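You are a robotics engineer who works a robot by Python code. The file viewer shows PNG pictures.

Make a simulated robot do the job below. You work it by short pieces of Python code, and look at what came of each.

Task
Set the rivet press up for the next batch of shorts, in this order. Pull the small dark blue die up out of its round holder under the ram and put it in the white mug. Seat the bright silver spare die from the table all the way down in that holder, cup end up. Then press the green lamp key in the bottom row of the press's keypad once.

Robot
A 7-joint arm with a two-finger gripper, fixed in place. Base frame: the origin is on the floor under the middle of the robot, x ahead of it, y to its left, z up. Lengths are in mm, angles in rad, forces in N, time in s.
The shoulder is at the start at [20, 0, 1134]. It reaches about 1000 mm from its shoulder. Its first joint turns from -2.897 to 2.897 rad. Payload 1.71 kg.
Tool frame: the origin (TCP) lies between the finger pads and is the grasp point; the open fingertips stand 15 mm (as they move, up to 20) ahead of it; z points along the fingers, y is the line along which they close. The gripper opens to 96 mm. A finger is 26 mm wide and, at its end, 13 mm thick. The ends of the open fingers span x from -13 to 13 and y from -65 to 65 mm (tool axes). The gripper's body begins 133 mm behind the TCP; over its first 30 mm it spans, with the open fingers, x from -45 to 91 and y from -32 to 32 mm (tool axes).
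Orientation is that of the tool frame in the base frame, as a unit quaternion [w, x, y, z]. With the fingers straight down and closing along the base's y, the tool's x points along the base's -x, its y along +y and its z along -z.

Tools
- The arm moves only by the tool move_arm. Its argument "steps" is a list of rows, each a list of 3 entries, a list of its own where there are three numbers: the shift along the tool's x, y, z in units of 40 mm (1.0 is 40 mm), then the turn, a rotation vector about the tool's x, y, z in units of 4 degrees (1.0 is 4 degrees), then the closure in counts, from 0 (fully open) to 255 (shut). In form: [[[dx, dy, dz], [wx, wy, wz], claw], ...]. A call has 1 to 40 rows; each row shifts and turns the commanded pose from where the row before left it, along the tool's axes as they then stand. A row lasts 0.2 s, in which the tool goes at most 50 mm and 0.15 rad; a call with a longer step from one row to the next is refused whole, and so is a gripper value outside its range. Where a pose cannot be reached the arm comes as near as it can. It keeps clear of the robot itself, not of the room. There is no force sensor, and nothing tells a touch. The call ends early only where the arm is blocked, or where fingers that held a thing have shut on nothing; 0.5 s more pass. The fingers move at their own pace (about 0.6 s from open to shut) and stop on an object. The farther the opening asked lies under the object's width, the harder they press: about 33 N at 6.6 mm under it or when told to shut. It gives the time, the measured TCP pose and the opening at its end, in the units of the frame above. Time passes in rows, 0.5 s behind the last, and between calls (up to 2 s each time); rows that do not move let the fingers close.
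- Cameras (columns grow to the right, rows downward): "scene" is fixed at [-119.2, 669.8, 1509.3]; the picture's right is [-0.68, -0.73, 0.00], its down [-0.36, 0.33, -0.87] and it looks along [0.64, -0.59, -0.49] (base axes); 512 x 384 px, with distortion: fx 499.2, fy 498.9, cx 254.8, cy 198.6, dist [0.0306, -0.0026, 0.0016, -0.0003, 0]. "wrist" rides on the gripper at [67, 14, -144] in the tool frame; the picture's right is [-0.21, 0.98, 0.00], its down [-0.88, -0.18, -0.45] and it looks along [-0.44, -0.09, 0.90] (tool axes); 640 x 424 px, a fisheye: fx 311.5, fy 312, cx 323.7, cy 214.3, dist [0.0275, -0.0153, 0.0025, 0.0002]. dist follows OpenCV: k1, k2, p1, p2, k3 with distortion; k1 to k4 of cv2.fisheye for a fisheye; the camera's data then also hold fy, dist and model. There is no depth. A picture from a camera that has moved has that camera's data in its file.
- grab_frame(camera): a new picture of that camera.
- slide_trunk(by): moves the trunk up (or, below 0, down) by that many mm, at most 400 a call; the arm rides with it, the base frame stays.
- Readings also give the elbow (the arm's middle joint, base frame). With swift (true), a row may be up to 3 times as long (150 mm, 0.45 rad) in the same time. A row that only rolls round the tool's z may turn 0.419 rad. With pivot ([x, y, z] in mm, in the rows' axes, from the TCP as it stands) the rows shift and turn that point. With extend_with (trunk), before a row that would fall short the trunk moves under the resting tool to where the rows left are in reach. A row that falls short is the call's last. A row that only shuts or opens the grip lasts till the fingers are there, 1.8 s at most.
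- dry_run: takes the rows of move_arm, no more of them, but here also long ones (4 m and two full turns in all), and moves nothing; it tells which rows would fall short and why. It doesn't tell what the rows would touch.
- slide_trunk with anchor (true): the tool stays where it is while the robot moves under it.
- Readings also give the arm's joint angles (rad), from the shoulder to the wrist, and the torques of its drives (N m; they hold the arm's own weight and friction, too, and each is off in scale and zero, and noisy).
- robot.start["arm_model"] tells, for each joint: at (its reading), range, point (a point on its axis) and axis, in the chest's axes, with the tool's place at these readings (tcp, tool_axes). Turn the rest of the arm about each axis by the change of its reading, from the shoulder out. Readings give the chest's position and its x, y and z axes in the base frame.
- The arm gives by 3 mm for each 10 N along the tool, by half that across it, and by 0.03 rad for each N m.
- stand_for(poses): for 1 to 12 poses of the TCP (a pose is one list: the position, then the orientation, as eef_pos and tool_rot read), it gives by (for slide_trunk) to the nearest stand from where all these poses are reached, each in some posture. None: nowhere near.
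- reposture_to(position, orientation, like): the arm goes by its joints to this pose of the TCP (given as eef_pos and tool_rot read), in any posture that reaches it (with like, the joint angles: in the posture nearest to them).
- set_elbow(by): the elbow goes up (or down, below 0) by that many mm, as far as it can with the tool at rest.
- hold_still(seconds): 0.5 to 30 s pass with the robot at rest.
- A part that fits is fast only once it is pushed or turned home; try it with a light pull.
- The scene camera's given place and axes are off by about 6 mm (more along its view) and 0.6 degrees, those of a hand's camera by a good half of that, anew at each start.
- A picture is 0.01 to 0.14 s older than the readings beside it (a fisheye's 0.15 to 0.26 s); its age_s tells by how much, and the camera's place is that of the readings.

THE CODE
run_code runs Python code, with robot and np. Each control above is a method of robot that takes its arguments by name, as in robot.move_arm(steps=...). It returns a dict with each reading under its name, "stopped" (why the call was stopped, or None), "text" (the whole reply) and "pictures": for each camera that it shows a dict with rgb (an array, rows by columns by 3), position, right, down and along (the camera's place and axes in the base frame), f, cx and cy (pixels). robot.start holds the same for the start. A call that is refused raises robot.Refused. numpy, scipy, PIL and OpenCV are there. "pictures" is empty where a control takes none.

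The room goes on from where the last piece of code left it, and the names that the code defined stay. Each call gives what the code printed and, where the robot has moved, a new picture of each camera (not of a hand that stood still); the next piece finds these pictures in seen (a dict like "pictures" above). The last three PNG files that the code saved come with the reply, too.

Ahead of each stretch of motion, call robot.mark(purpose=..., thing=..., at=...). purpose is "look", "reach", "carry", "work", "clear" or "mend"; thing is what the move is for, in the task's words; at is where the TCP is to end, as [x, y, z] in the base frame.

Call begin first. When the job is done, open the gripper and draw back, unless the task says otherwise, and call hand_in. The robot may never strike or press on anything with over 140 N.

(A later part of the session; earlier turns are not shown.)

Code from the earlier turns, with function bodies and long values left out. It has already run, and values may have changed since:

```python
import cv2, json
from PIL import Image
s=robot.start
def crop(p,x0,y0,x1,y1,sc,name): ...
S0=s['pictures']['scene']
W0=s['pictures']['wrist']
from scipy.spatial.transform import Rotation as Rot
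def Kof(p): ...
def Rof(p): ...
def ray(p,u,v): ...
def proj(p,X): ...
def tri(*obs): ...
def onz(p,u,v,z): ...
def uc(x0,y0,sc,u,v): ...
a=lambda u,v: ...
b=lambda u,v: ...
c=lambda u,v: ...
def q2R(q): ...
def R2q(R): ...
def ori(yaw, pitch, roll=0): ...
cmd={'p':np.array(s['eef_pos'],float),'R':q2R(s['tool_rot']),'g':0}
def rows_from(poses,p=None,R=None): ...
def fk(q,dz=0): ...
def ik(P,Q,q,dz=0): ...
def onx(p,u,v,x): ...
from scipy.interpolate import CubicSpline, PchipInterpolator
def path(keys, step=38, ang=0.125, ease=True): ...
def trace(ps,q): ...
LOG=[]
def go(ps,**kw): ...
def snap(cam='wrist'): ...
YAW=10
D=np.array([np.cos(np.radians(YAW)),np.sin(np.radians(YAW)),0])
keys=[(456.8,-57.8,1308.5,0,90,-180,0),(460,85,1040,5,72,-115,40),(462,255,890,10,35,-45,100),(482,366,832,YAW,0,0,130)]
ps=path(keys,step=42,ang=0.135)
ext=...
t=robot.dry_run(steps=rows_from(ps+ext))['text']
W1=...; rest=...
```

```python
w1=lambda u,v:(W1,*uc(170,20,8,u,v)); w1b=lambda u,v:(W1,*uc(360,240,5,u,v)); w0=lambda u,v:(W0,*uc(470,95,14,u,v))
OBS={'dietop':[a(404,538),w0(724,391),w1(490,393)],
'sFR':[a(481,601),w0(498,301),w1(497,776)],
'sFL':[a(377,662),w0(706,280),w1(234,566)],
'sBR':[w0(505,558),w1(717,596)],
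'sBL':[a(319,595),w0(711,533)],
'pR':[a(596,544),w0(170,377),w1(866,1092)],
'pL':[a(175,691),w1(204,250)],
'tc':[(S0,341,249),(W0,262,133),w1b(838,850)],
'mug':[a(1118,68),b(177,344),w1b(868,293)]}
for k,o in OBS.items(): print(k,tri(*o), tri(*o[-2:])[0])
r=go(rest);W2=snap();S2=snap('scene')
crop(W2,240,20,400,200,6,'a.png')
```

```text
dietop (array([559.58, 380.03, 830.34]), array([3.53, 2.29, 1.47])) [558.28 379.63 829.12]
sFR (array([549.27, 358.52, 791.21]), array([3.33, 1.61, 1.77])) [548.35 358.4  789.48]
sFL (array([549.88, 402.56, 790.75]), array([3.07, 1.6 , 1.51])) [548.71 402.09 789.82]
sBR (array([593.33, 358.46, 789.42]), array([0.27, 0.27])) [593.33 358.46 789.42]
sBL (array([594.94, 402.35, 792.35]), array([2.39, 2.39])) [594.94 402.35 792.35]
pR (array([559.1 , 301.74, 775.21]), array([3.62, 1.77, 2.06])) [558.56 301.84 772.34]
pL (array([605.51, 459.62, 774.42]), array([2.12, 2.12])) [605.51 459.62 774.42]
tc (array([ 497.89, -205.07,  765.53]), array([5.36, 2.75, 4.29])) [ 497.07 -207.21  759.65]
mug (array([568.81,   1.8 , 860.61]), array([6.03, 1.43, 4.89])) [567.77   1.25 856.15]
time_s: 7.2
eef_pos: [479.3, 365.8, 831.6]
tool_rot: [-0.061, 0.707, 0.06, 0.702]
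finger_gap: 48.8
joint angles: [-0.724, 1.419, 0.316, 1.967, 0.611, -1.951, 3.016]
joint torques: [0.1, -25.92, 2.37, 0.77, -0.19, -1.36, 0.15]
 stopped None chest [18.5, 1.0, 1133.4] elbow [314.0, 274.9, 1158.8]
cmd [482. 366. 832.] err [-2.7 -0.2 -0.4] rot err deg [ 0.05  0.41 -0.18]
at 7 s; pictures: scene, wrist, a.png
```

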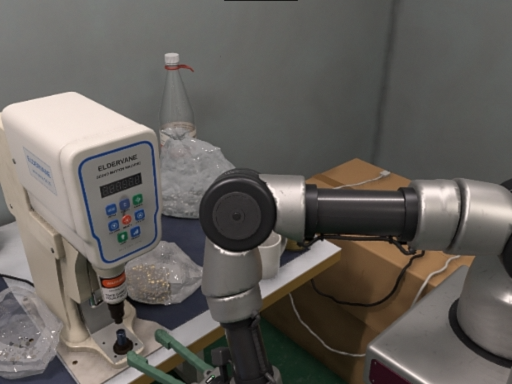

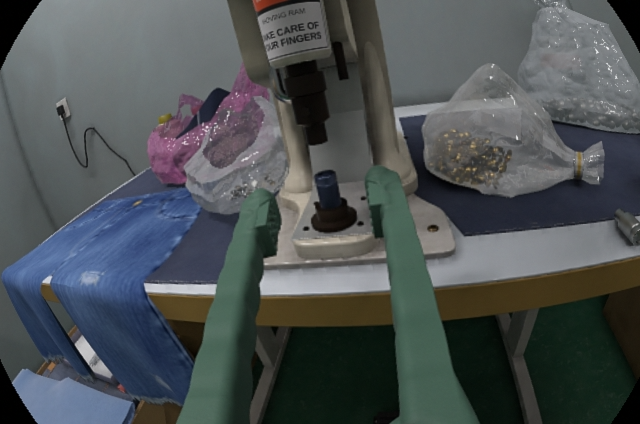

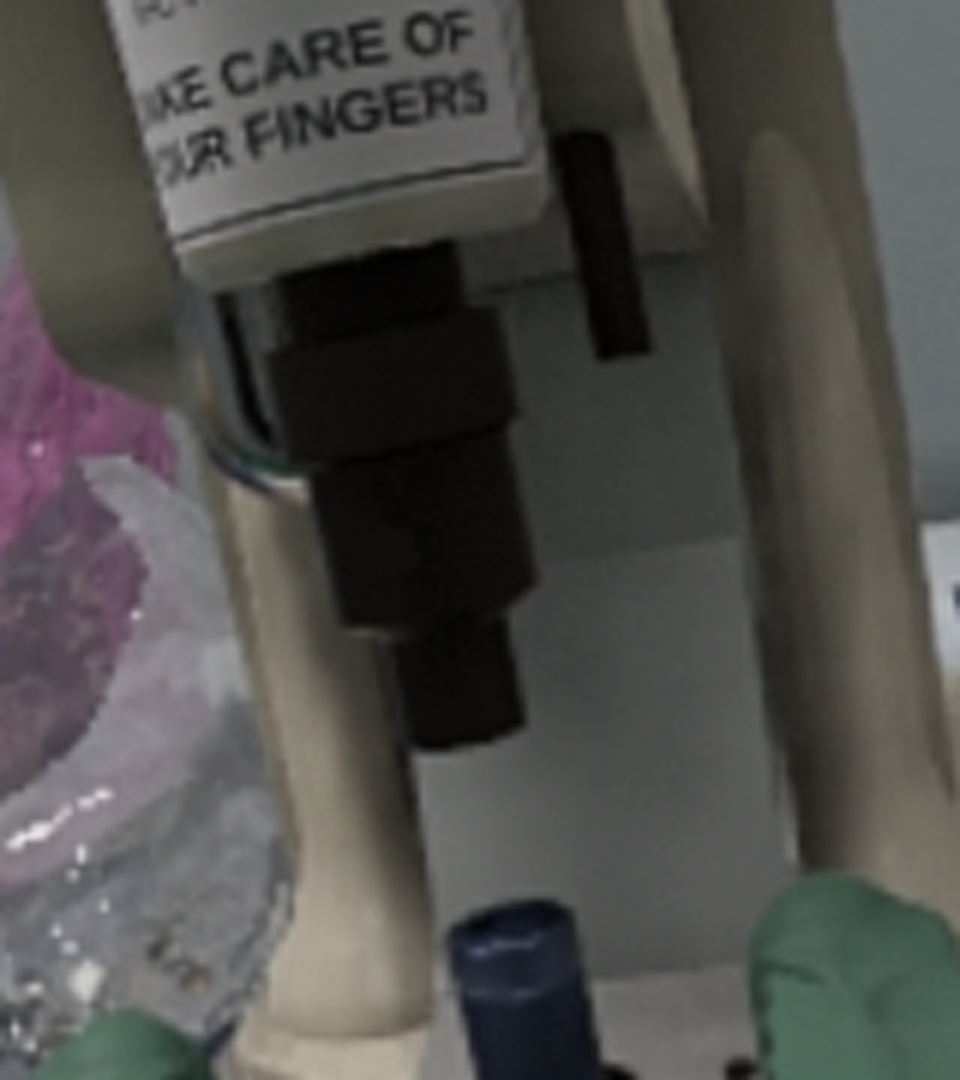

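```python
def cropg(p,x0,y0,x1,y1,sc,name,gam=0.6,pts=None,curves=None):
    im=(255*(p['rgb'][y0:y1,x0:x1]/255.)**gam).astype(np.uint8)
    im=cv2.resize(im,None,fx=sc,fy=sc,interpolation=cv2.INTER_CUBIC)
    T=lambda X:((proj(p,X)-[x0,y0]+.5)*sc-.5)
    if pts is not None:
        for u in T(pts): cv2.drawMarker(im,tuple(int(round(x)) for x in u),(255,0,0),cv2.MARKER_CROSS,12,1)
    for cu in curves or []: cv2.polylines(im,[T(cu).round().astype(np.int32)],False,(255,255,0),1)
    Image.fromarray(im).save(name)
def circ(C,r,n=(0,0,1)):
    n=np.array(n,float);n/=np.linalg.norm(n);e=np.cross(n,[.3,.8,.5]);e/=np.linalg.norm(e);f=np.cross(n,e);t=np.linspace(0,2*np.pi,60)[:,None]
    return np.array(C)+r*(np.cos(t)*e+np.sin(t)*f)
cropg(W2,285,130,385,250,10,'a.png')
cropg(W2,410,195,640,260,6,'b.png',1)
cropg(S2,100,315,220,384,10,'c.png',.8)
```

```text
at 7 s; pictures: a.png, b.png, c.png
```

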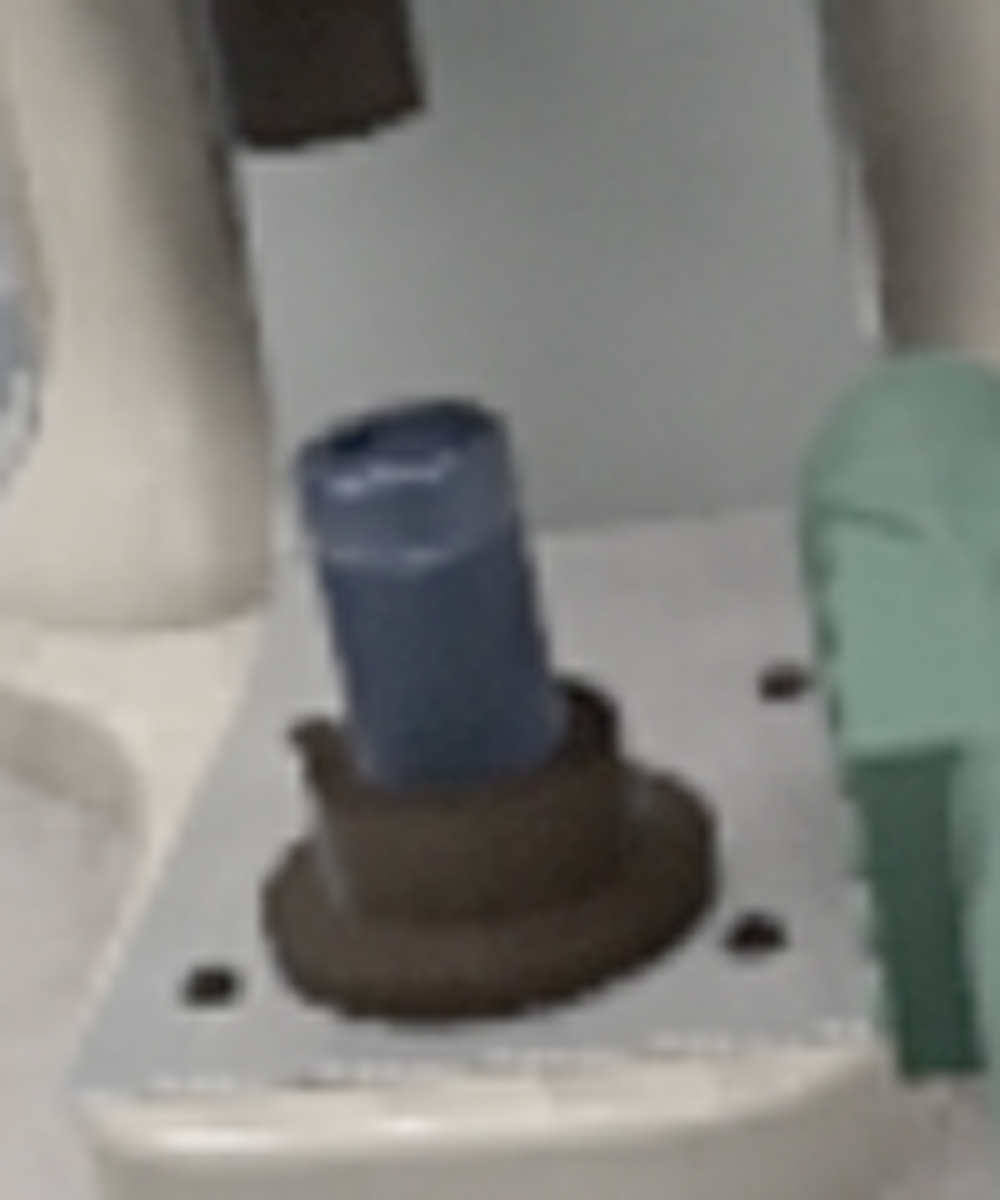

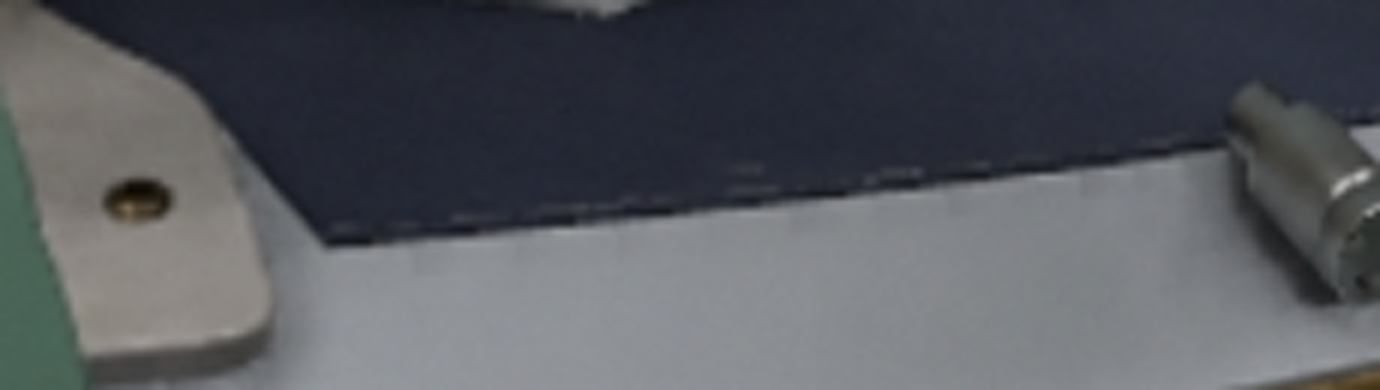

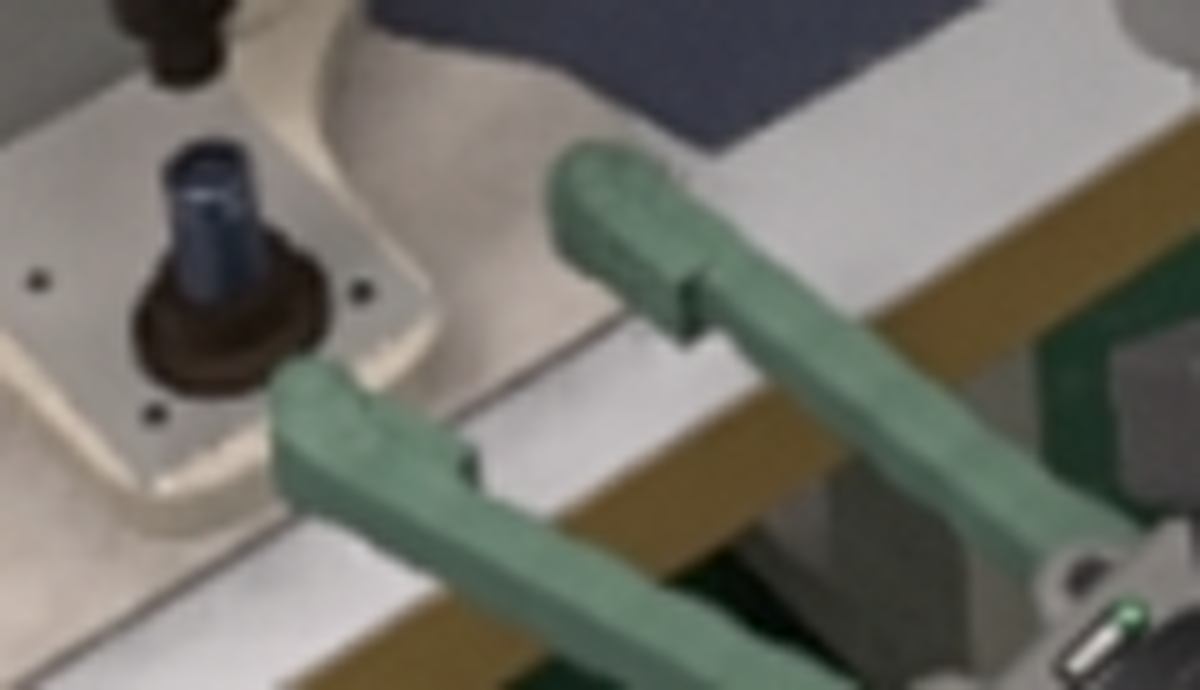

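```python
from scipy.optimize import least_squares
w2=lambda u,v:(W2,*uc(285,130,10,u,v)); w2b=lambda u,v:(W2,*uc(410,195,6,u,v))
OBS['dietop'].append(w2(402,444));OBS['sFR'].append(w2(755,936));OBS['sFL'].append(w2(212,986));OBS['sBR'].append(w2(784,683));OBS['pR'].append(w2b(138,199))
OBS['mat']=[(S0,*uc(100,315,10,716,158)),b(607,205),(W1,295.3,179),w2b(326,246)]
def adj(p,m,n=None):
    R=Rof(p).T;U,_,Vt=np.linalg.svd(R);R=U@Vt;P=np.array(p['position'],float)+R@m[:3];R=R@Rot.from_rotvec(m[3:6]).as_matrix()
    if n is not None: P=P+n[:3];R=Rot.from_rotvec(n[3:]).as_matrix()@R
    q=dict(p);q.update(position=P,right=R[:,0],down=R[:,1],along=R[:,2]);return q
LOOSE={'tc','mug','mat'}
def BA(sp=0.4,sr=0.002):
    global MW,MS,LM,CAM
    names=list(OBS);views=[]
    for o in OBS.values():
        for p,_,_ in o:
            if p['model']=='fisheye' and not any(p is v for v in views):views.append(p)
    nv=len(views);x0=np.r_[np.zeros(12+6*nv),np.concatenate([tri(*OBS[k])[0] for k in names])]
    def cams(x):
        d={id(v):adj(v,x[:6],x[12+6*i:18+6*i]) for i,v in enumerate(views)};d['s']=adj(S0,x[6:12]);return d
    def res(x):
        C=cams(x);L=x[12+6*nv:].reshape(-1,3);o=[x[:3]/2,x[3:6]/.004,x[6:9]/5,x[9:12]/.007,(x[12:12+6*nv].reshape(-1,6)/([sp]*3+[sr]*3)).ravel()]
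        for k,X in zip(names,L):
            for p,u,v in OBS[k]: o.append((proj(C.get(id(p),C['s']),X)[0]-[u,v])/(0.8 if k in LOOSE else 0.25))
        return np.concatenate(o)
    f=least_squares(res,x0,x_scale='jac');x=f.x;MW=x[:6];MS=x[6:12];CAM=cams(x);LM=dict(zip(names,x[12+6*nv:].reshape(-1,3)))
    sd=np.sqrt(np.diag(np.linalg.inv(f.jac.T@f.jac)))
    print('chi2',2*f.cost,'dof',len(f.fun)-len(x),'MW',MW[:3],np.degrees(MW[3:]),'sd',sd[:3],'MS',MS[:3],np.degrees(MS[3:]))
    for i,k in enumerate(names):print(k,LM[k],sd[12+6*nv+3*i:15+6*nv+3*i])
BA()
X=LM['dietop']
cv=[circ(X,7.5),circ(X-[0,0,26],7.5),circ(X-[0,0,26],12.5),circ([X[0],X[1],LM['sFR'][2]],19),circ(X+[0,0,24],7)]
cropg(CAM[id(W2)],285,130,385,250,8,'a.png',curves=cv);cropg(CAM[id(W1)],190,30,270,130,10,'b.png',curves=cv)
```

```text
chi2 35.631627998514205 dof 36 MW [-3.12 -1.86  0.7 ] [-0.17  0.19 -0.  ] sd [1.25 1.24 1.4 ] MS [-0.54  2.18 -2.44] [-0.35  0.12  0.29]
dietop [561.22 383.52 824.51] [1.6  0.94 1.37]
sFR [551.19 361.86 784.21] [1.6  0.94 1.53]
sFL [551.7  406.19 784.28] [1.64 1.04 1.51]
sBR [596.74 362.03 784.21] [1.74 0.94 1.56]
sBL [596.76 405.96 784.92] [1.84 1.06 1.74]
pR [561.57 304.71 767.03] [1.56 0.9  1.61]
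pL [606.09 462.9  768.61] [1.88 1.17 1.55]
tc [ 497.99 -207.29  757.9 ] [1.87 2.41 2.97]
mug [569.31   0.98 853.68] [1.63 1.58 1.93]
mat [559.5  277.94 757.52] [1.99 1.05 2.06]
at 7 s; pictures: a.png, b.png
```

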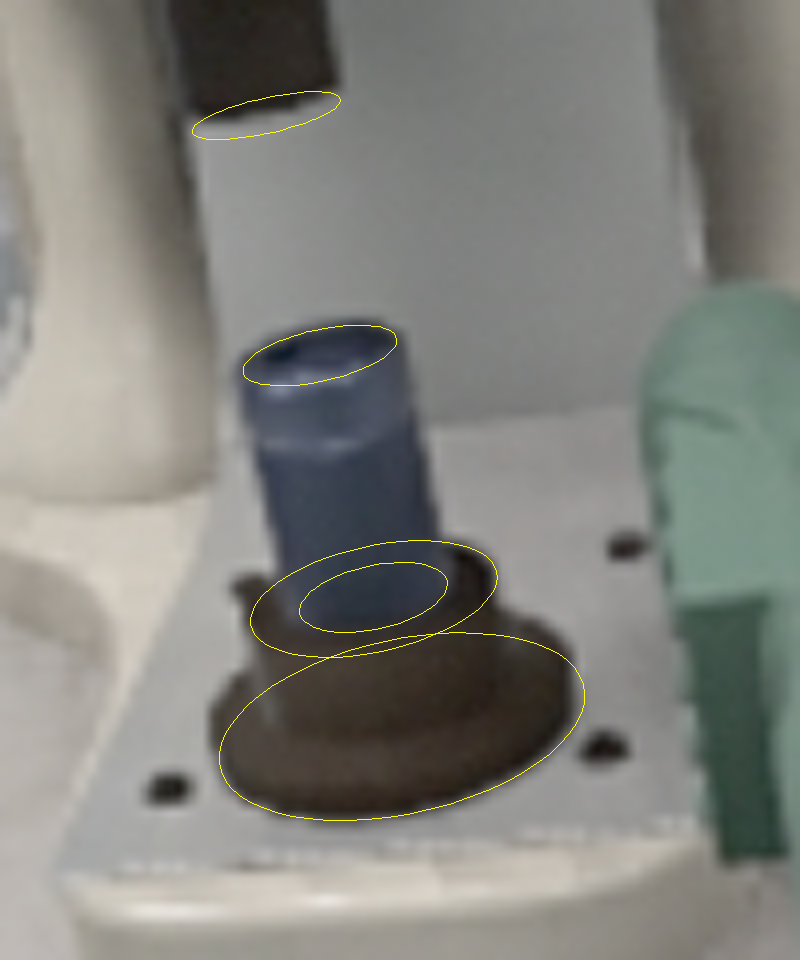

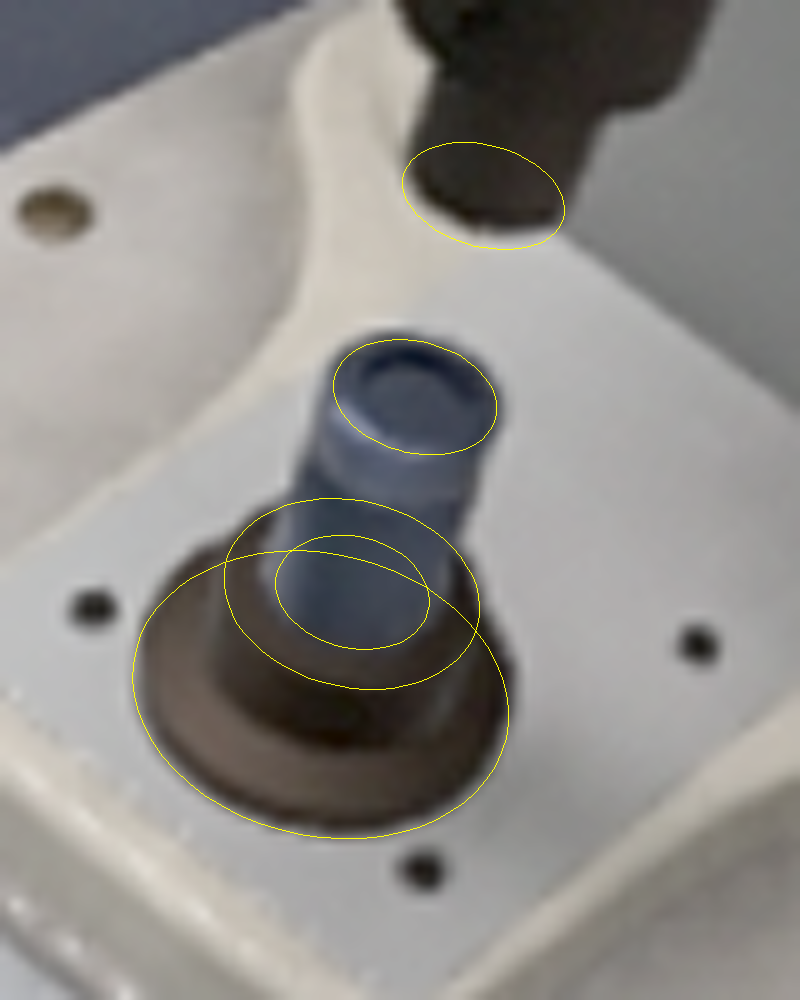

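```python
def pose(r): return np.array(r['eef_pos'],float),q2R(r['tool_rot'])
P2,R2=pose(LOG[-1])
def totool(p,P,R):
    q=dict(p);q.update(position=R.inv().apply(p['position']-P),right=R.inv().apply(p['right']),down=R.inv().apply(p['down']),along=R.inv().apply(p['along']));return q
WT0=totool(W2,P2,R2);WT=adj(WT0,MW);print(WT0['position'],WT['position'])
pts=[[x,y,z] for x in(-11,11) for y in(-24.4,24.4) for z in(-18,0,18)]
cropg(WT,225,155,425,270,7,'a.png',.8,pts=pts)
cropg(dict(CAM['s'],rgb=S2['rgb']),100,315,220,384,10,'b.png',.8,pts=P2+R2.apply(pts))
```

```text
[  67.44   14.44 -142.64] [  69.42   11.66 -141.19]
at 7 s; pictures: a.png, b.png
```

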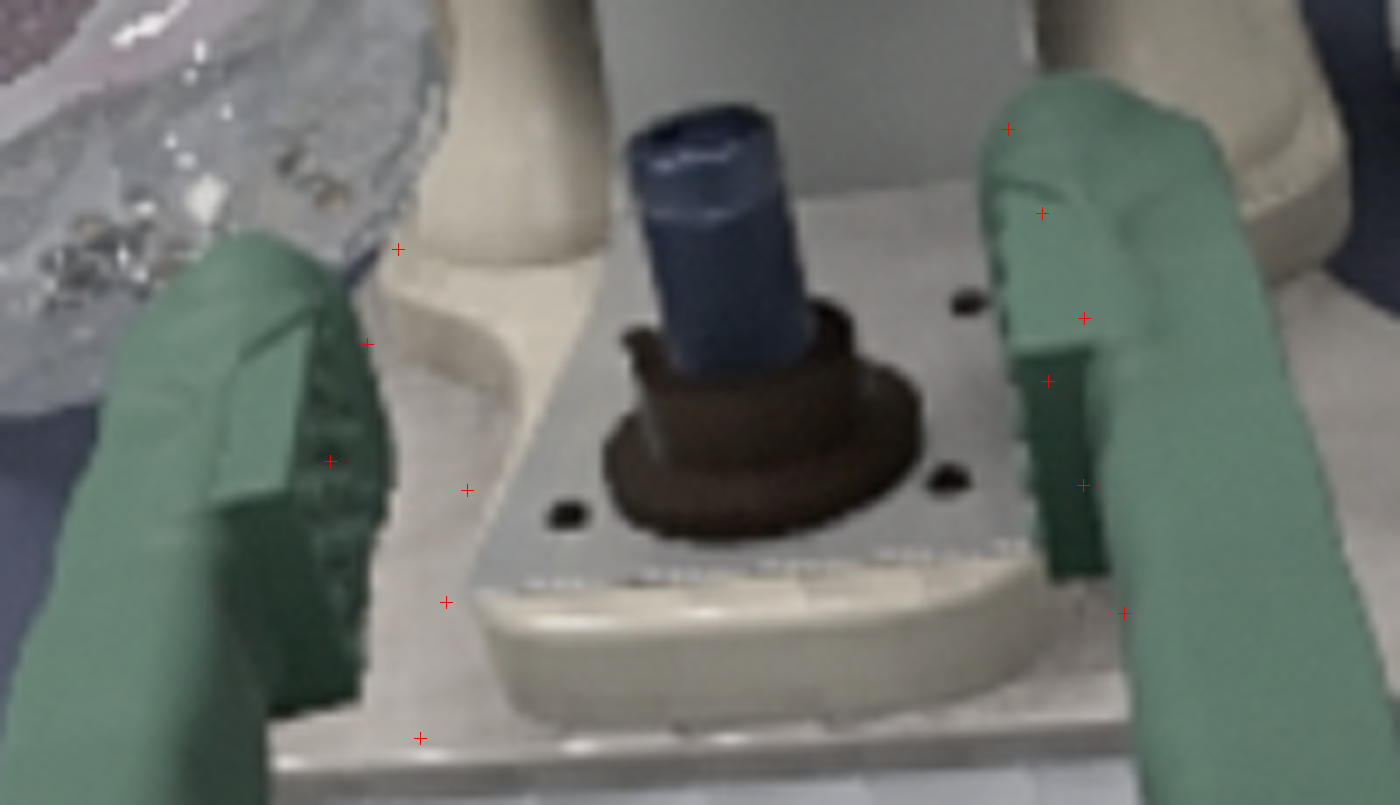

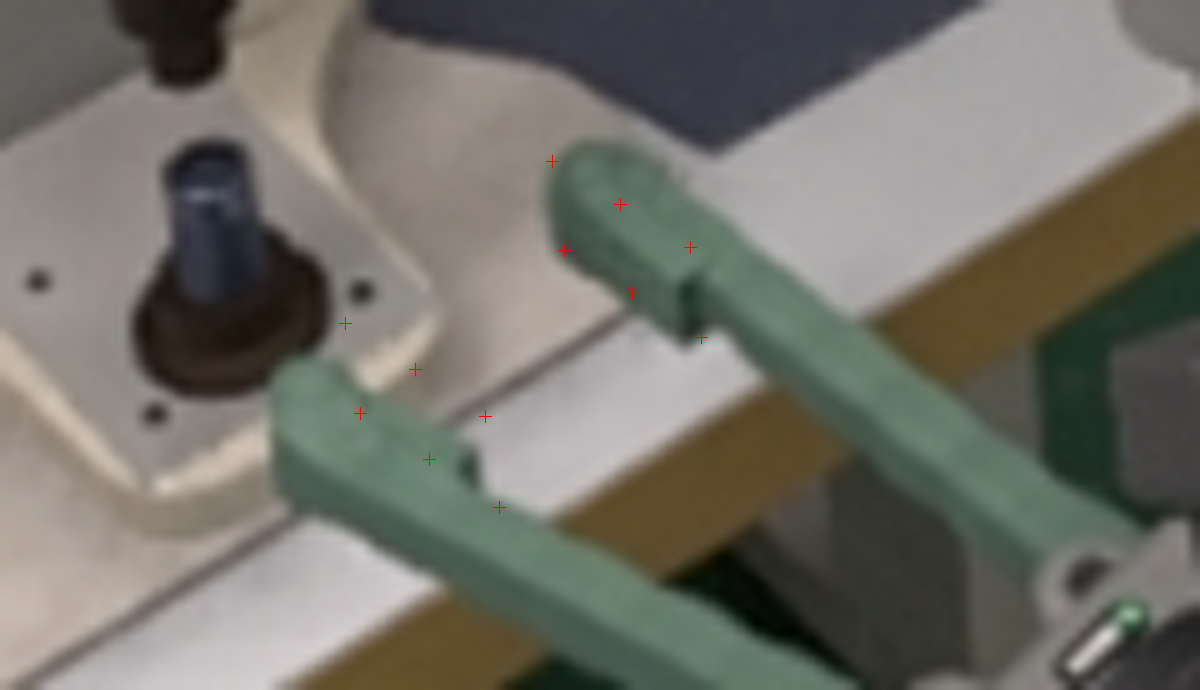

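```python
POSE={id(W0):pose(s),id(W1):pose(LOG[0]),id(W2):pose(LOG[1])}
for W in (W0,W1,W2): t_=totool(W,*POSE[id(W)]);print(t_['position'],t_['along']*100,t_['right']*100)
f2=lambda u,v:uc(225,155,7,u,v); s2=lambda u,v:uc(100,315,10,u,v)
# (view, camera, sx, sy, u, v)
PAD=[(W2,'w',1,1,*f2(1012,352)),(W2,'w',-1,1,*f2(1052,580)),(W2,'w',1,-1,*f2(291,492)),(W2,'w',-1,-1,*f2(360,702)),
     (W2,'s',1,1,*s2(683,285)),(W2,'s',-1,1,*s2(688,345)),(W2,'s',1,-1,*s2(474,450))]
def fromtool(p,P,R):
    q=dict(p);q.update(position=R.apply(p['position'])+P,right=R.apply(p['right']),down=R.apply(p['down']),along=R.apply(p['along']));return q
def BA(sp=1.5,sr=0.003,show=True):
    global MW,MS,LM,CAM,TP,WT
    names=list(OBS);views=[]
    for o in OBS.values():
        for p,_,_ in o:
            if p['model']=='fisheye' and not any(p is v for v in views):views.append(p)
    nv=len(views);o0=15+6*nv;x0=np.r_[np.zeros(12),9,24,-18,np.zeros(6*nv),np.concatenate([tri(*OBS[k])[0] for k in names])]
    # pose errors: correlated between near poses
    C=np.array([[np.exp(-(np.linalg.norm(POSE[id(u)][0]-POSE[id(v)][0])/400)**2-((POSE[id(u)][1].inv()*POSE[id(v)][1]).magnitude()/1.2)**2) for u in views] for v in views])
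    Lp=np.linalg.inv(np.linalg.cholesky(C*sp**2+0.2**2*np.eye(nv)));Lr=np.linalg.inv(np.linalg.cholesky(C*sr**2+0.0008**2*np.eye(nv)))
    TT={id(v):totool(v,*POSE[id(v)]) for v in views}
    def cams(x):
        tp={id(v):(POSE[id(v)][0]+x[15+6*i:18+6*i],Rot.from_rotvec(x[18+6*i:21+6*i])*POSE[id(v)][1]) for i,v in enumerate(views)}
        d={id(v):fromtool(adj(TT[id(v)],x[:6]),*tp[id(v)]) for v in views};d['s']=adj(S0,x[6:12]);return d,tp
    def res(x):
        C,tp=cams(x);L=x[o0:].reshape(-1,3);N=x[15:o0].reshape(-1,6)
        o=[x[:3]/2,x[3:6]/.004,x[6:9]/5,x[9:12]/.007,[(x[13]-24)/1.0],(Lp@N[:,:3]).ravel(),(Lr@N[:,3:]).ravel()]
        for k,X in zip(names,L):
            for p,u,v in OBS[k]: o.append((proj(C.get(id(p),C['s']),X)[0]-[u,v])/(0.8 if k in LOOSE else 0.25))
        for W,cam,sx,sy,u,v in PAD:
            P,R=tp[id(W)];o.append((proj(C[id(W)] if cam=='w' else C['s'],P+R.apply([sx*x[12],sy*x[13],x[14]]))[0]-[u,v])/0.5)
        return np.concatenate(o)
    f=least_squares(res,x0,x_scale='jac');x=f.x;MW=x[:6];MS=x[6:12];CAM,TP=cams(x);LM=dict(zip(names,x[o0:].reshape(-1,3)));WT=adj(WT0,MW)
    sd=np.sqrt(np.diag(np.linalg.inv(f.jac.T@f.jac)))
    print('chi2',2*f.cost,'dof',len(f.fun)-len(x),'MW',MW[:3],np.degrees(MW[3:]),'sd',sd[:3],'MS',MS[:3],np.degrees(MS[3:]),'pad',x[12:15],'camtool',WT['position'])
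    N=x[15:o0].reshape(-1,6);print(np.c_[N[:,:3],np.degrees(N[:,3:])])
    if show:
        for i,k in enumerate(names):print(k,LM[k],sd[o0+3*i:o0+3+3*i])
BA()
def asread(X,W):
    P,R=TP[id(W)];t=R.inv().apply(X-P);P,R=POSE[id(W)];return P+R.apply(t)
print('die in read frame',asread(LM['dietop'],W2))
```

```text
[  65.73   15.17 -144.7 ] [-43.29  -9.    89.7 ] [-20.4   97.9   -0.02]
[  67.97   16.31 -143.66] [-43.73  -8.99  89.48] [-20.73  97.83  -0.3 ]
[  67.44   14.44 -142.64] [-43.4   -9.38  89.6 ] [-20.71  97.84   0.21]
chi2 47.020857609620094 dof 48 MW [ 1.44 -1.01  0.94] [-0.01 -0.01 -0.15] sd [0.38 0.88 1.47] MS [ 0.12 -3.48  3.07] [-0.58  0.06 -0.04] pad [  8.32  23.59 -18.56] camtool [  67.62   15.95 -141.35]
[[ 1.13 -0.89  0.38 -0.07 -0.16 -0.09]
 [-0.48  0.74 -2.54 -0.13  0.03  0.02]
 [-1.59  0.96  1.76 -0.19 -0.19 -0.09]]
dietop [561.04 381.03 824.76] [1.83 1.28 1.6 ]
sFR [551.12 359.28 784.5 ] [1.84 1.27 1.69]
sFL [551.49 403.56 784.5 ] [1.89 1.35 1.71]
sBR [596.16 359.48 784.95] [1.98 1.29 1.77]
sBL [596.44 403.31 785.06] [2.06 1.4  1.91]
pR [561.39 302.21 767.73] [1.83 1.22 1.77]
pL [605.38 460.19 768.96] [2.2  1.51 2.01]
tc [ 499.95 -208.    758.63] [2.13 2.79 3.34]
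mug [570.     0.71 854.41] [1.99 1.85 2.3 ]
mat [559.3  275.51 758.39] [2.21 1.32 2.18]
die in read frame [562.58 380.23 822.77]
at 7 s; pictures: none, as the robot has not moved
```

```python
cmd['p']=cmd['p']+[-2,-.6,-.6]
CMD={id(W0):(np.array([454.8,-58.4,1307.9]),q2R(s['tool_rot'])),id(W1):(ps[18][0]+[-2,-.6,-.6],ps[18][1]),id(W2):(cmd['p'].copy(),cmd['R'])}
def look():
    W=snap();S=snap('scene');POSE[id(W)]=pose(LOG[-1]);CMD[id(W)]=(cmd['p'].copy(),cmd['R']);return W,S
G=np.array([562,380.5,814])-12*D
robot.mark(purpose='reach',thing='small dark blue die',at=G.tolist())
ps=path([(*cmd['p'],YAW,0,0,130),(*(G-28*D+[0,0,2]),YAW,0,0,145),(*G,YAW,0,0,155)],step=20)
r=go(ps);W3,S3=look()
cropg(WT|{'rgb':W3['rgb']},255,110,395,270,7,'a.png',.7,curves=[circ([10,0,12],8,(1,0,0)),circ([-16,0,12],12.5,(1,0,0))])
cropg(S3,90,305,190,384,10,'b.png',.8)
```

```text
time_s: 8.5
eef_pos: [548.8, 377.8, 813.4]
tool_rot: [-0.061, 0.705, 0.061, 0.703]
finger_gap: 38.8
joint angles: [-0.674, 1.445, 0.262, 1.778, 0.524, -1.784, 2.953]
joint torques: [0.46, -27.69, 2.34, -0.64, -0.28, -1.35, 0.09]
 stopped None chest [18.3, 0.9, 1133.6] elbow [330.3, 261.1, 1148.9]
cmd [550.18 378.42 814.  ] err [-1.38 -0.62 -0.6 ] rot err deg [-0.01  0.16 -0.1 ]
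at 9 s; pictures: scene, wrist, a.png, b.png
```

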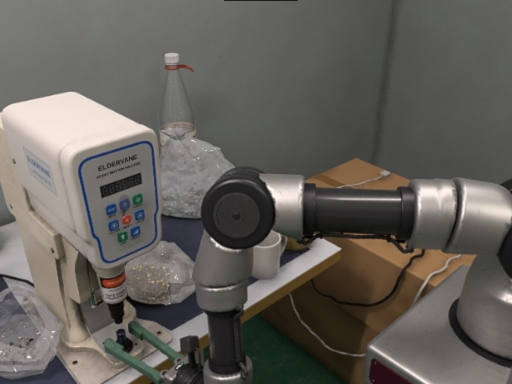

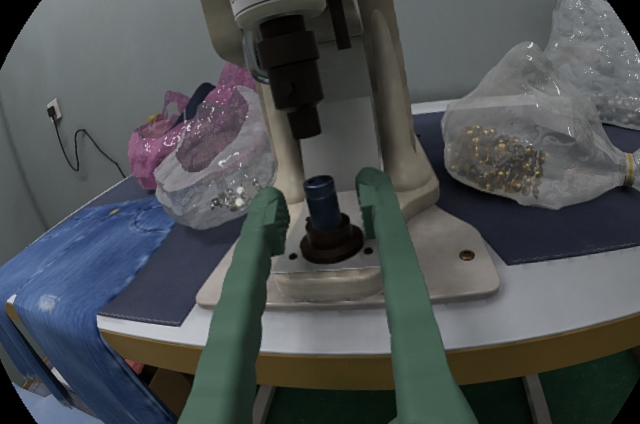

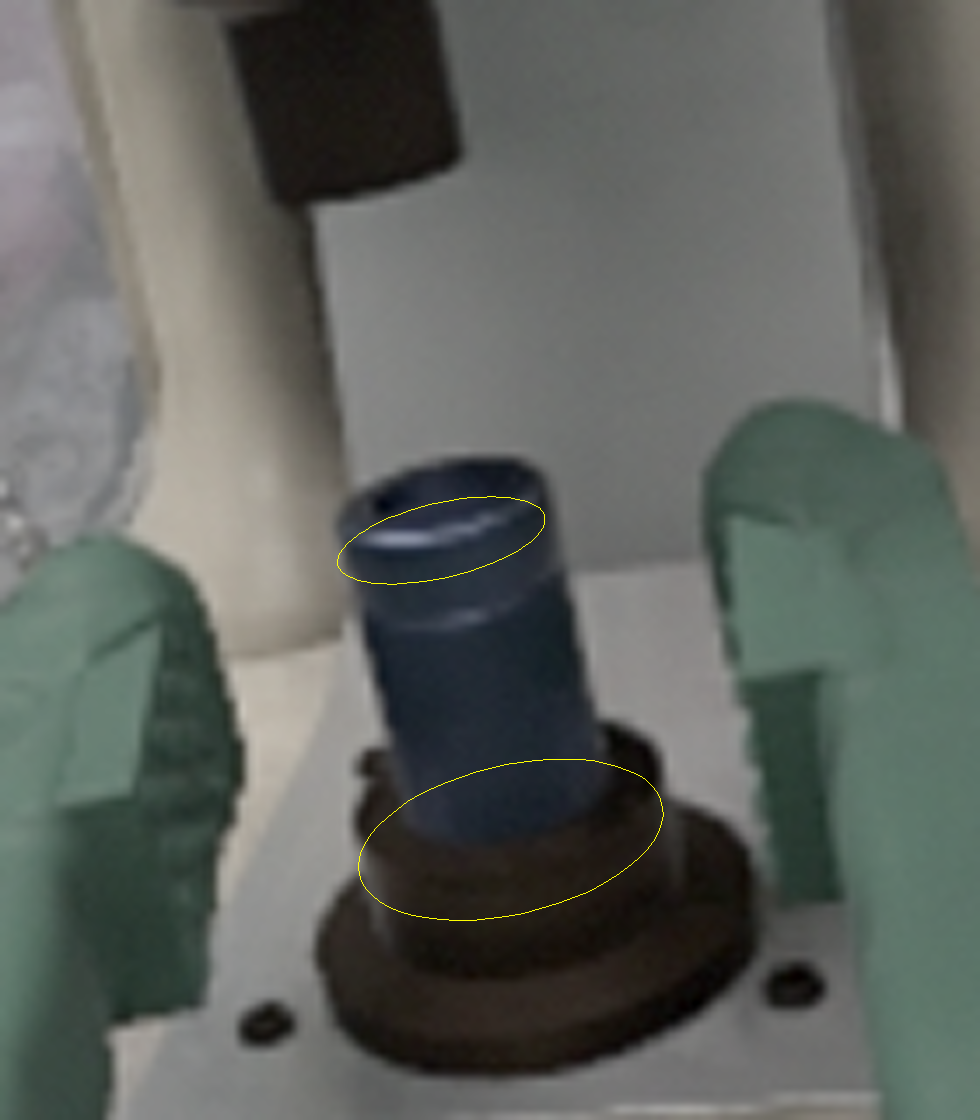

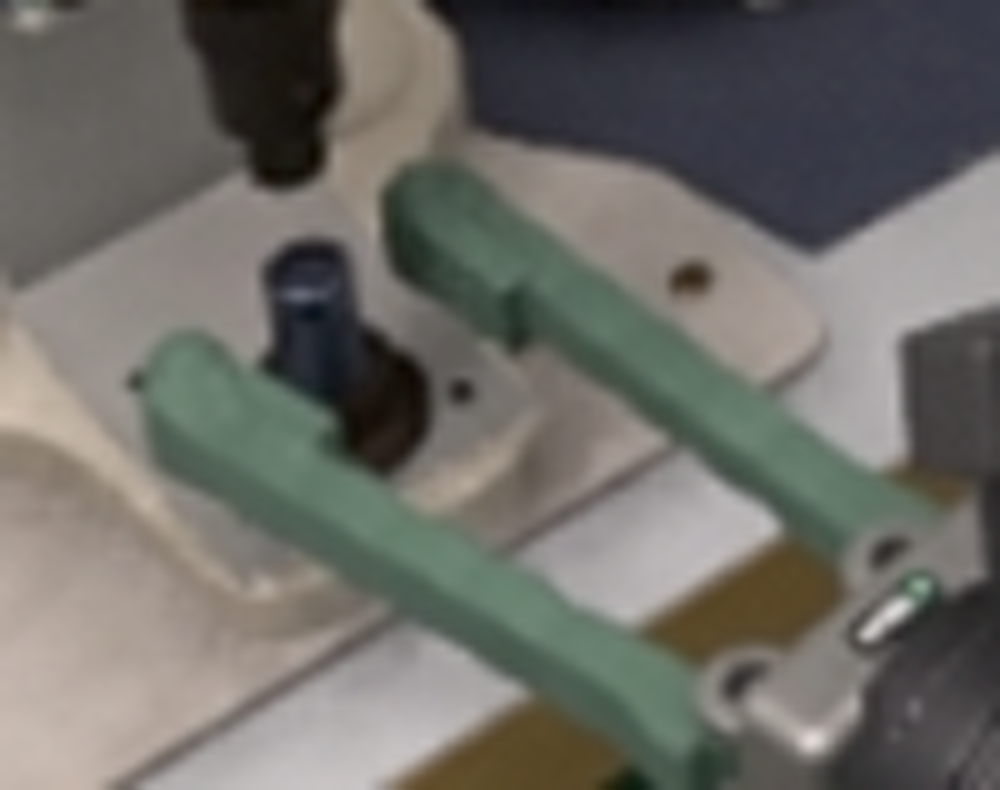

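```python
w3=lambda u,v:(W3,*uc(255,110,7,u,v)); s3=lambda u,v:uc(90,305,10,u,v)
def blob(p,u,v,r=5,ry=None):
    g=p['rgb'].astype(float).mean(2);ry=ry or r
    for _ in range(3):
        ui,vi=int(round(u)),int(round(v));A=g[vi-ry:vi+ry+1,ui-r:ui+r+1];bg=np.median(np.r_[A[0],A[-1],A[:,0],A[:,-1]]);w=np.clip(bg-A-0.25*(bg-A.min()),0,.5*(bg-A.min()))
        yy,xx=np.mgrid[-ry:ry+1,-r:r+1];w=w*((xx/r)**2+(yy/ry)**2<=1.1);u=ui+(w*xx).sum()/w.sum();v=vi+(w*yy).sum()/w.sum()
    return p,u,v
OBS['dietop'].append(w3(442,502));OBS['sFR'].append(w3(794,986));OBS['sFL'].append(w3(266,1024));OBS['pR'].append(blob(W3,467,255,9,7));OBS['mat'].append((W3,507,265))
print(OBS['pR'][-1][1:],blob(*w3(794,986))[1:],w3(794,986)[1:],blob(*w3(266,1024))[1:],w3(266,1024)[1:])
PAD+=[(W3,'w',1,1,*w3(745,680)[1:]),(W3,'w',-1,1,*w3(783,906)[1:]),(W3,'w',1,-1,*w3(135,796)[1:]),(W3,'w',-1,-1,*w3(203,1008)[1:]),
 (W3,'s',1,1,*s3(508,290)),(W3,'s',-1,1,*s3(513,350)),(W3,'s',1,-1,*s3(340,422))]
GAP={id(W2):48.8,id(W3):38.8}
_T=[totool(W,*POSE[id(W)]) for W in (W0,W1,W2,W3)]
WT0=adj(dict(W0,position=np.array([67,14,-144.]),**{k:np.mean([t[k] for t in _T],0) for k in('right','down','along')}),np.zeros(6))
def toolfromcam(W):
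    Rc=Rot.from_matrix(Rof(W).T);R=Rc*Rot.from_matrix(Rof(WT0).T).inv();return W['position']-R.apply(WT0['position']),R
def BA(show=True):
    global MW,MS,LM,CAM,TP,WT,OFF
    names=list(OBS);views=[]
    for o in OBS.values():
        for p,_,_ in o:
            if p['model']=='fisheye' and not any(p is v for v in views):views.append(p)
    nv=len(views);n0=19;o0=n0+6*nv;x0=np.r_[np.zeros(12),9,24,-18,0.4,np.zeros(3+6*nv),np.concatenate([tri(*OBS[k])[0] for k in names])]
    TC={id(v):toolfromcam(v) for v in views}
    def cams(x):
        tp={id(v):(POSE[id(v)][0]+x[n0+6*i:n0+3+6*i],Rot.from_rotvec(x[n0+3+6*i:n0+6+6*i])*POSE[id(v)][1]) for i,v in enumerate(views)}
        wt=adj(WT0,x[:6]);d={id(v):fromtool(wt,*tp[id(v)])|{'rgb':v['rgb']} for v in views};d['s']=adj(S0,x[6:12]);return d,tp
    def res(x):
        C,tp=cams(x);L=x[o0:].reshape(-1,3)
        o=[x[:3]/2,x[3:6]/.004,x[6:9]/5,x[9:12]/.007,[(x[13]-23.5)/1.5,(x[15]-.4)/.1]]
        for v in views:
            P,R=tp[id(v)]
            for (P_,R_),sp,sr,of in((POSE[id(v)],.7,.002,0),(TC[id(v)],.8,.002,0),(CMD[id(v)],.7,.004,x[16:19])):
                o+=[(P-P_-of)/sp,(R*R_.inv()).as_rotvec()/sr]
        for k,X in zip(names,L):
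            for p,u,v in OBS[k]: o.append((proj(C.get(id(p),C['s']),X)[0]-[u,v])/(0.8 if k in LOOSE else 0.25))
        for W,cam,sx,sy,u,v in PAD:
            P,R=tp[id(W)];dg=GAP[id(W)]-48.8;o.append((proj(C[id(W)] if cam=='w' else C['s'],P+R.apply([sx*x[12],sy*(x[13]+x[15]*dg),x[14]]))[0]-[u,v])/0.5)
        return np.concatenate(o)
    f=least_squares(res,x0,x_scale='jac');x=f.x;MW=x[:6];MS=x[6:12];CAM,TP=cams(x);LM=dict(zip(names,x[o0:].reshape(-1,3)));WT=adj(WT0,MW);OFF=x[16:19]
    sd=np.sqrt(np.diag(np.linalg.inv(f.jac.T@f.jac)))
    print('chi2',2*f.cost,'dof',len(f.fun)-len(x),'MW',MW[:3],np.degrees(MW[3:]),'sd',sd[:3],'MS',MS[:3],np.degrees(MS[3:]),'pad',x[12:16],'camtool',WT['position'],'off',OFF)
    for v in views: print('true-cmd',TP[id(v)][0]-CMD[id(v)][0],np.degrees((TP[id(v)][1]*CMD[id(v)][1].inv()).as_rotvec()),' read-cmd',POSE[id(v)][0]-CMD[id(v)][0],' cam-cmd',TC[id(v)][0]-CMD[id(v)][0])
    if show:
        for i,k in enumerate(names):print(k,LM[k],sd[o0+3*i:o0+3+3*i])
BA()
def intool(X,W): P,R=TP[id(W)];return R.inv().apply(X-P)
print('die top in tool',intool(LM['dietop'],W3))
```

```text
(np.float64(466.6293810969646), np.float64(254.47647964347374)) (np.float64(367.9247533408268), np.float64(250.39303109778945)) (368.0, 250.42857142857142) (np.float64(292.67480627140026), np.float64(256.0586592178771)) (292.57142857142856, 255.8571428571429)
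chi2 159.31156297836404 dof 117 MW [ 1.28 -2.08  2.19] [-0.25  0.04  0.01] sd [0.22 0.61 0.94] MS [ 0.24 -4.01  4.58] [-0.62  0.06  0.05] pad [  8.27  23.38 -19.71   0.37] camtool [  67.61   15.44 -141.11] off [0.16 0.12 0.32]
true-cmd [1.85 0.68 0.67] [-0.02 -0.01 -0.02]  read-cmd [2.  0.6 0.6]  cam-cmd [2.96 1.95 1.14]
true-cmd [ 0.28 -1.36 -0.62] [-0.04  0.01  0.21]  read-cmd [-0.83 -0.84 -0.67]  cam-cmd [ 0.78 -1.97  1.02]
true-cmd [0.26 0.93 2.21] [ 0.02  0.19 -0.11]  read-cmd [-0.7  0.4  0.2]  cam-cmd [0.67 0.61 0.75]
true-cmd [-1.75  0.23 -0.99] [ 0.    0.19 -0.09]  read-cmd [-1.38 -0.62 -0.6 ]  cam-cmd [-1.63  1.01  0.67]
dietop [562.34 380.54 824.3 ] [0.99 0.38 0.54]
sFR [552.19 358.89 784.48] [1.02 0.37 0.64]
sFL [552.76 402.97 784.4 ] [1.06 0.46 0.64]
sBR [597.55 359.11 784.29] [1.13 0.41 0.73]
sBL [597.63 402.84 784.77] [1.24 0.59 1.02]
pR [562.4  301.98 767.53] [0.96 0.38 0.7 ]
pL [606.79 459.67 768.66] [1.37 0.66 1.  ]
tc [ 499.06 -207.    758.89] [1.46 2.22 2.4 ]
mug [569.73   0.69 854.27] [1.39 1.46 1.57]
mat [560.63 275.44 757.45] [1.47 0.63 1.26]
die top in tool [11.34  0.53 14.  ]
at 9 s; pictures: none, as the robot has not moved
```

```python
Wn=snap()
for W in (W3,seen['wrist'],Wn): print(W['position'],W['age_s'],np.array([blob(W,368,250)[1:],blob(W,292.6,256)[1:],blob(W,467,255,9,7)[1:]]).ravel())
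for k in OBS:
    print(k,[ (proj(CAM.get(id(p),CAM['s']),LM[k])[0]-[u,v]).round(1).tolist() for p,u,v in OBS[k]])
```

```text
[409.3 340.9 882.1] 0.23 [367.92 250.39 292.67 256.06 466.63 254.48]
[409.3 340.9 882.1] 0.23 [367.9  250.39 292.67 256.06 466.62 254.48]
[409.3 340.9 882.1] 0.23 [367.89 250.4  292.68 256.06 466.62 254.47]
dietop [[-0.1, 0.2], [0.3, 0.2], [0.2, 0.6], [-0.3, -0.1], [0.0, -0.1]]
sFR [[-0.0, -0.0], [-0.1, -0.0], [0.0, -0.1], [-0.1, -0.2], [0.1, 0.2]]
sFL [[-0.0, -0.1], [-0.1, 0.0], [0.1, 0.0], [0.0, -0.1], [-0.1, 0.2]]
sBR [[0.0, 0.1], [-0.1, 0.0], [0.0, -0.0]]
sBL [[-0.1, -0.1], [-0.1, -0.1]]
pR [[-0.0, 0.1], [-0.1, 0.0], [-0.1, -0.2], [0.2, -0.3], [-0.0, 0.3]]
pL [[-0.1, -0.1], [-0.0, 0.1]]
tc [[0.3, -0.2], [0.3, 0.3], [-0.1, 0.1]]
mug [[0.7, 0.7], [-0.3, -0.4], [0.2, -0.7]]
mat [[-0.6, -0.3], [-1.4, 0.4], [-1.5, -0.9], [0.9, 0.1], [0.2, -0.2]]
at 9 s; pictures: none, as the robot has not moved
```

```python
G1=cmd['p']+3*D+[0,-0.3,0.5]
robot.mark(purpose='reach',thing='small dark blue die',at=G1.tolist())
r=go([(G1,ori(YAW,0),180),(G1,ori(YAW,0),255)]);W4,S4=look()
cropg(W4,255,110,395,270,7,'a.png',.7)
cropg(S4,90,305,190,384,10,'b.png',.8)
```

```text
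time_s: 9.2
eef_pos: [552.6, 380.3, 814.6]
tool_rot: [-0.061, 0.706, 0.062, 0.703]
finger_gap: 14.9
joint angles: [-0.672, 1.442, 0.262, 1.775, 0.522, -1.775, 2.948]
joint torques: [-0.09, -28.28, 2.32, -0.96, -0.43, -1.61, 0.14]
 stopped None chest [18.4, 0.9, 1133.6] elbow [326.4, 258.4, 1149.5]
cmd [553.14 378.64 814.5 ] err [-0.54  1.66  0.1 ] rot err deg [-0.1   0.24 -0.02]
at 9 s; pictures: scene, wrist, a.png, b.png
```

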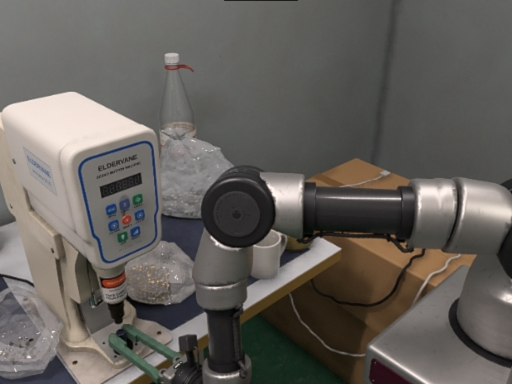

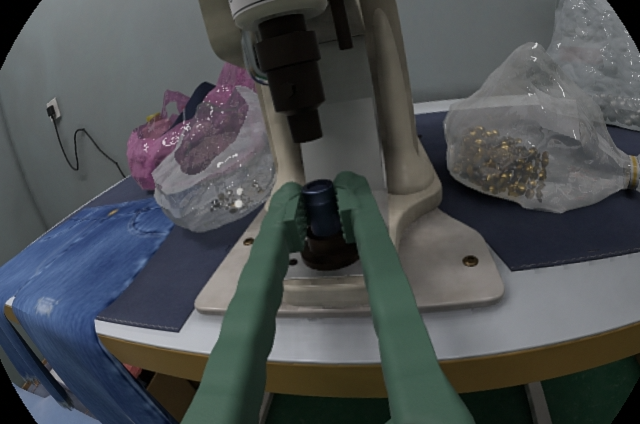

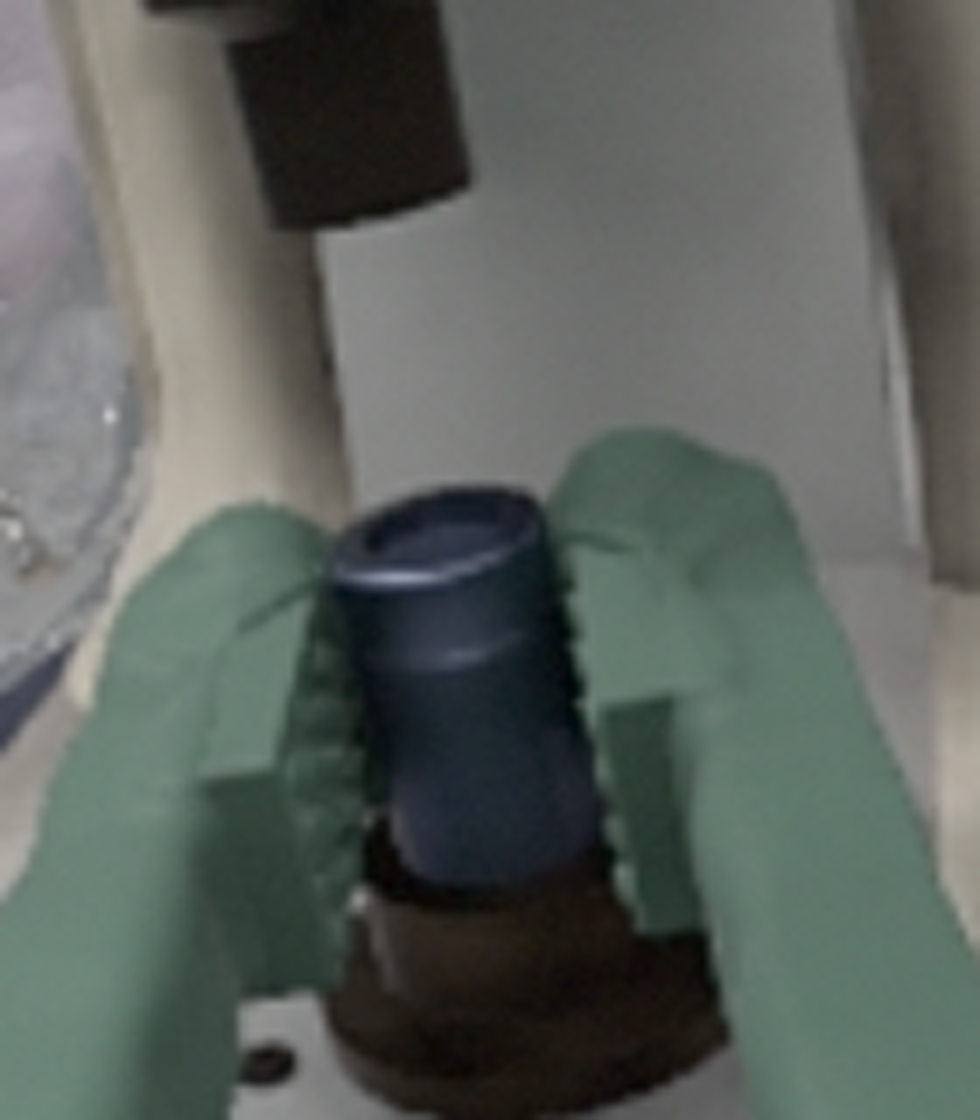

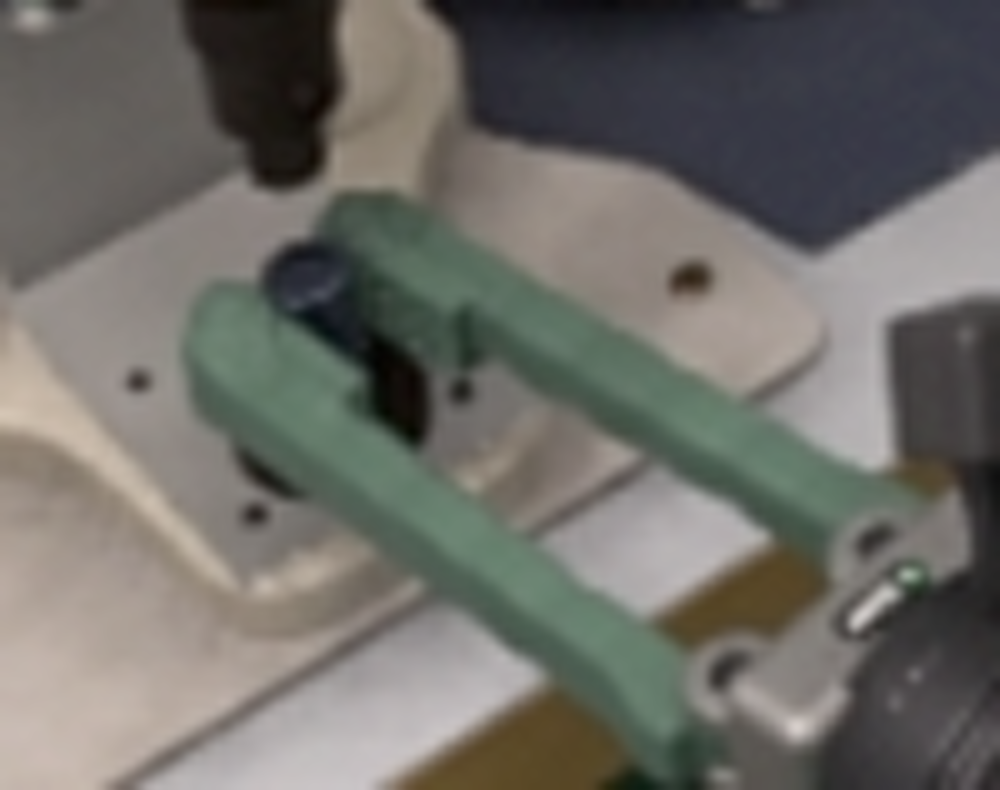

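```python
RP=ori(YAW,0)
robot.mark(purpose='work',thing='small dark blue die',at=(G1+[0,0,19]).tolist())
r=go([(G1+[0,0,h],RP,255) for h in (2,5,9,13,16.5,19)]);W5,S5=look()
cropg(W5,255,140,395,310,7,'a.png',.6)
cropg(S5,90,305,190,384,10,'b.png',.8)
```

```text
time_s: 10.7
eef_pos: [551.2, 380.3, 833.2]
tool_rot: [-0.062, 0.706, 0.063, 0.703]
finger_gap: 14.9
joint angles: [-0.677, 1.395, 0.258, 1.812, 0.538, -1.766, 2.951]
joint torques: [0.28, -27.4, 2.25, -1.07, -0.21, -1.55, 0.07]
 stopped None chest [19.2, 0.1, 1134.2] elbow [330.0, 262.5, 1167.7]
cmd [553.14 378.64 833.5 ] err [-1.94  1.66 -0.3 ] rot err deg [-0.1   0.24  0.14]
at 11 s; pictures: scene, wrist, a.png, b.png
```

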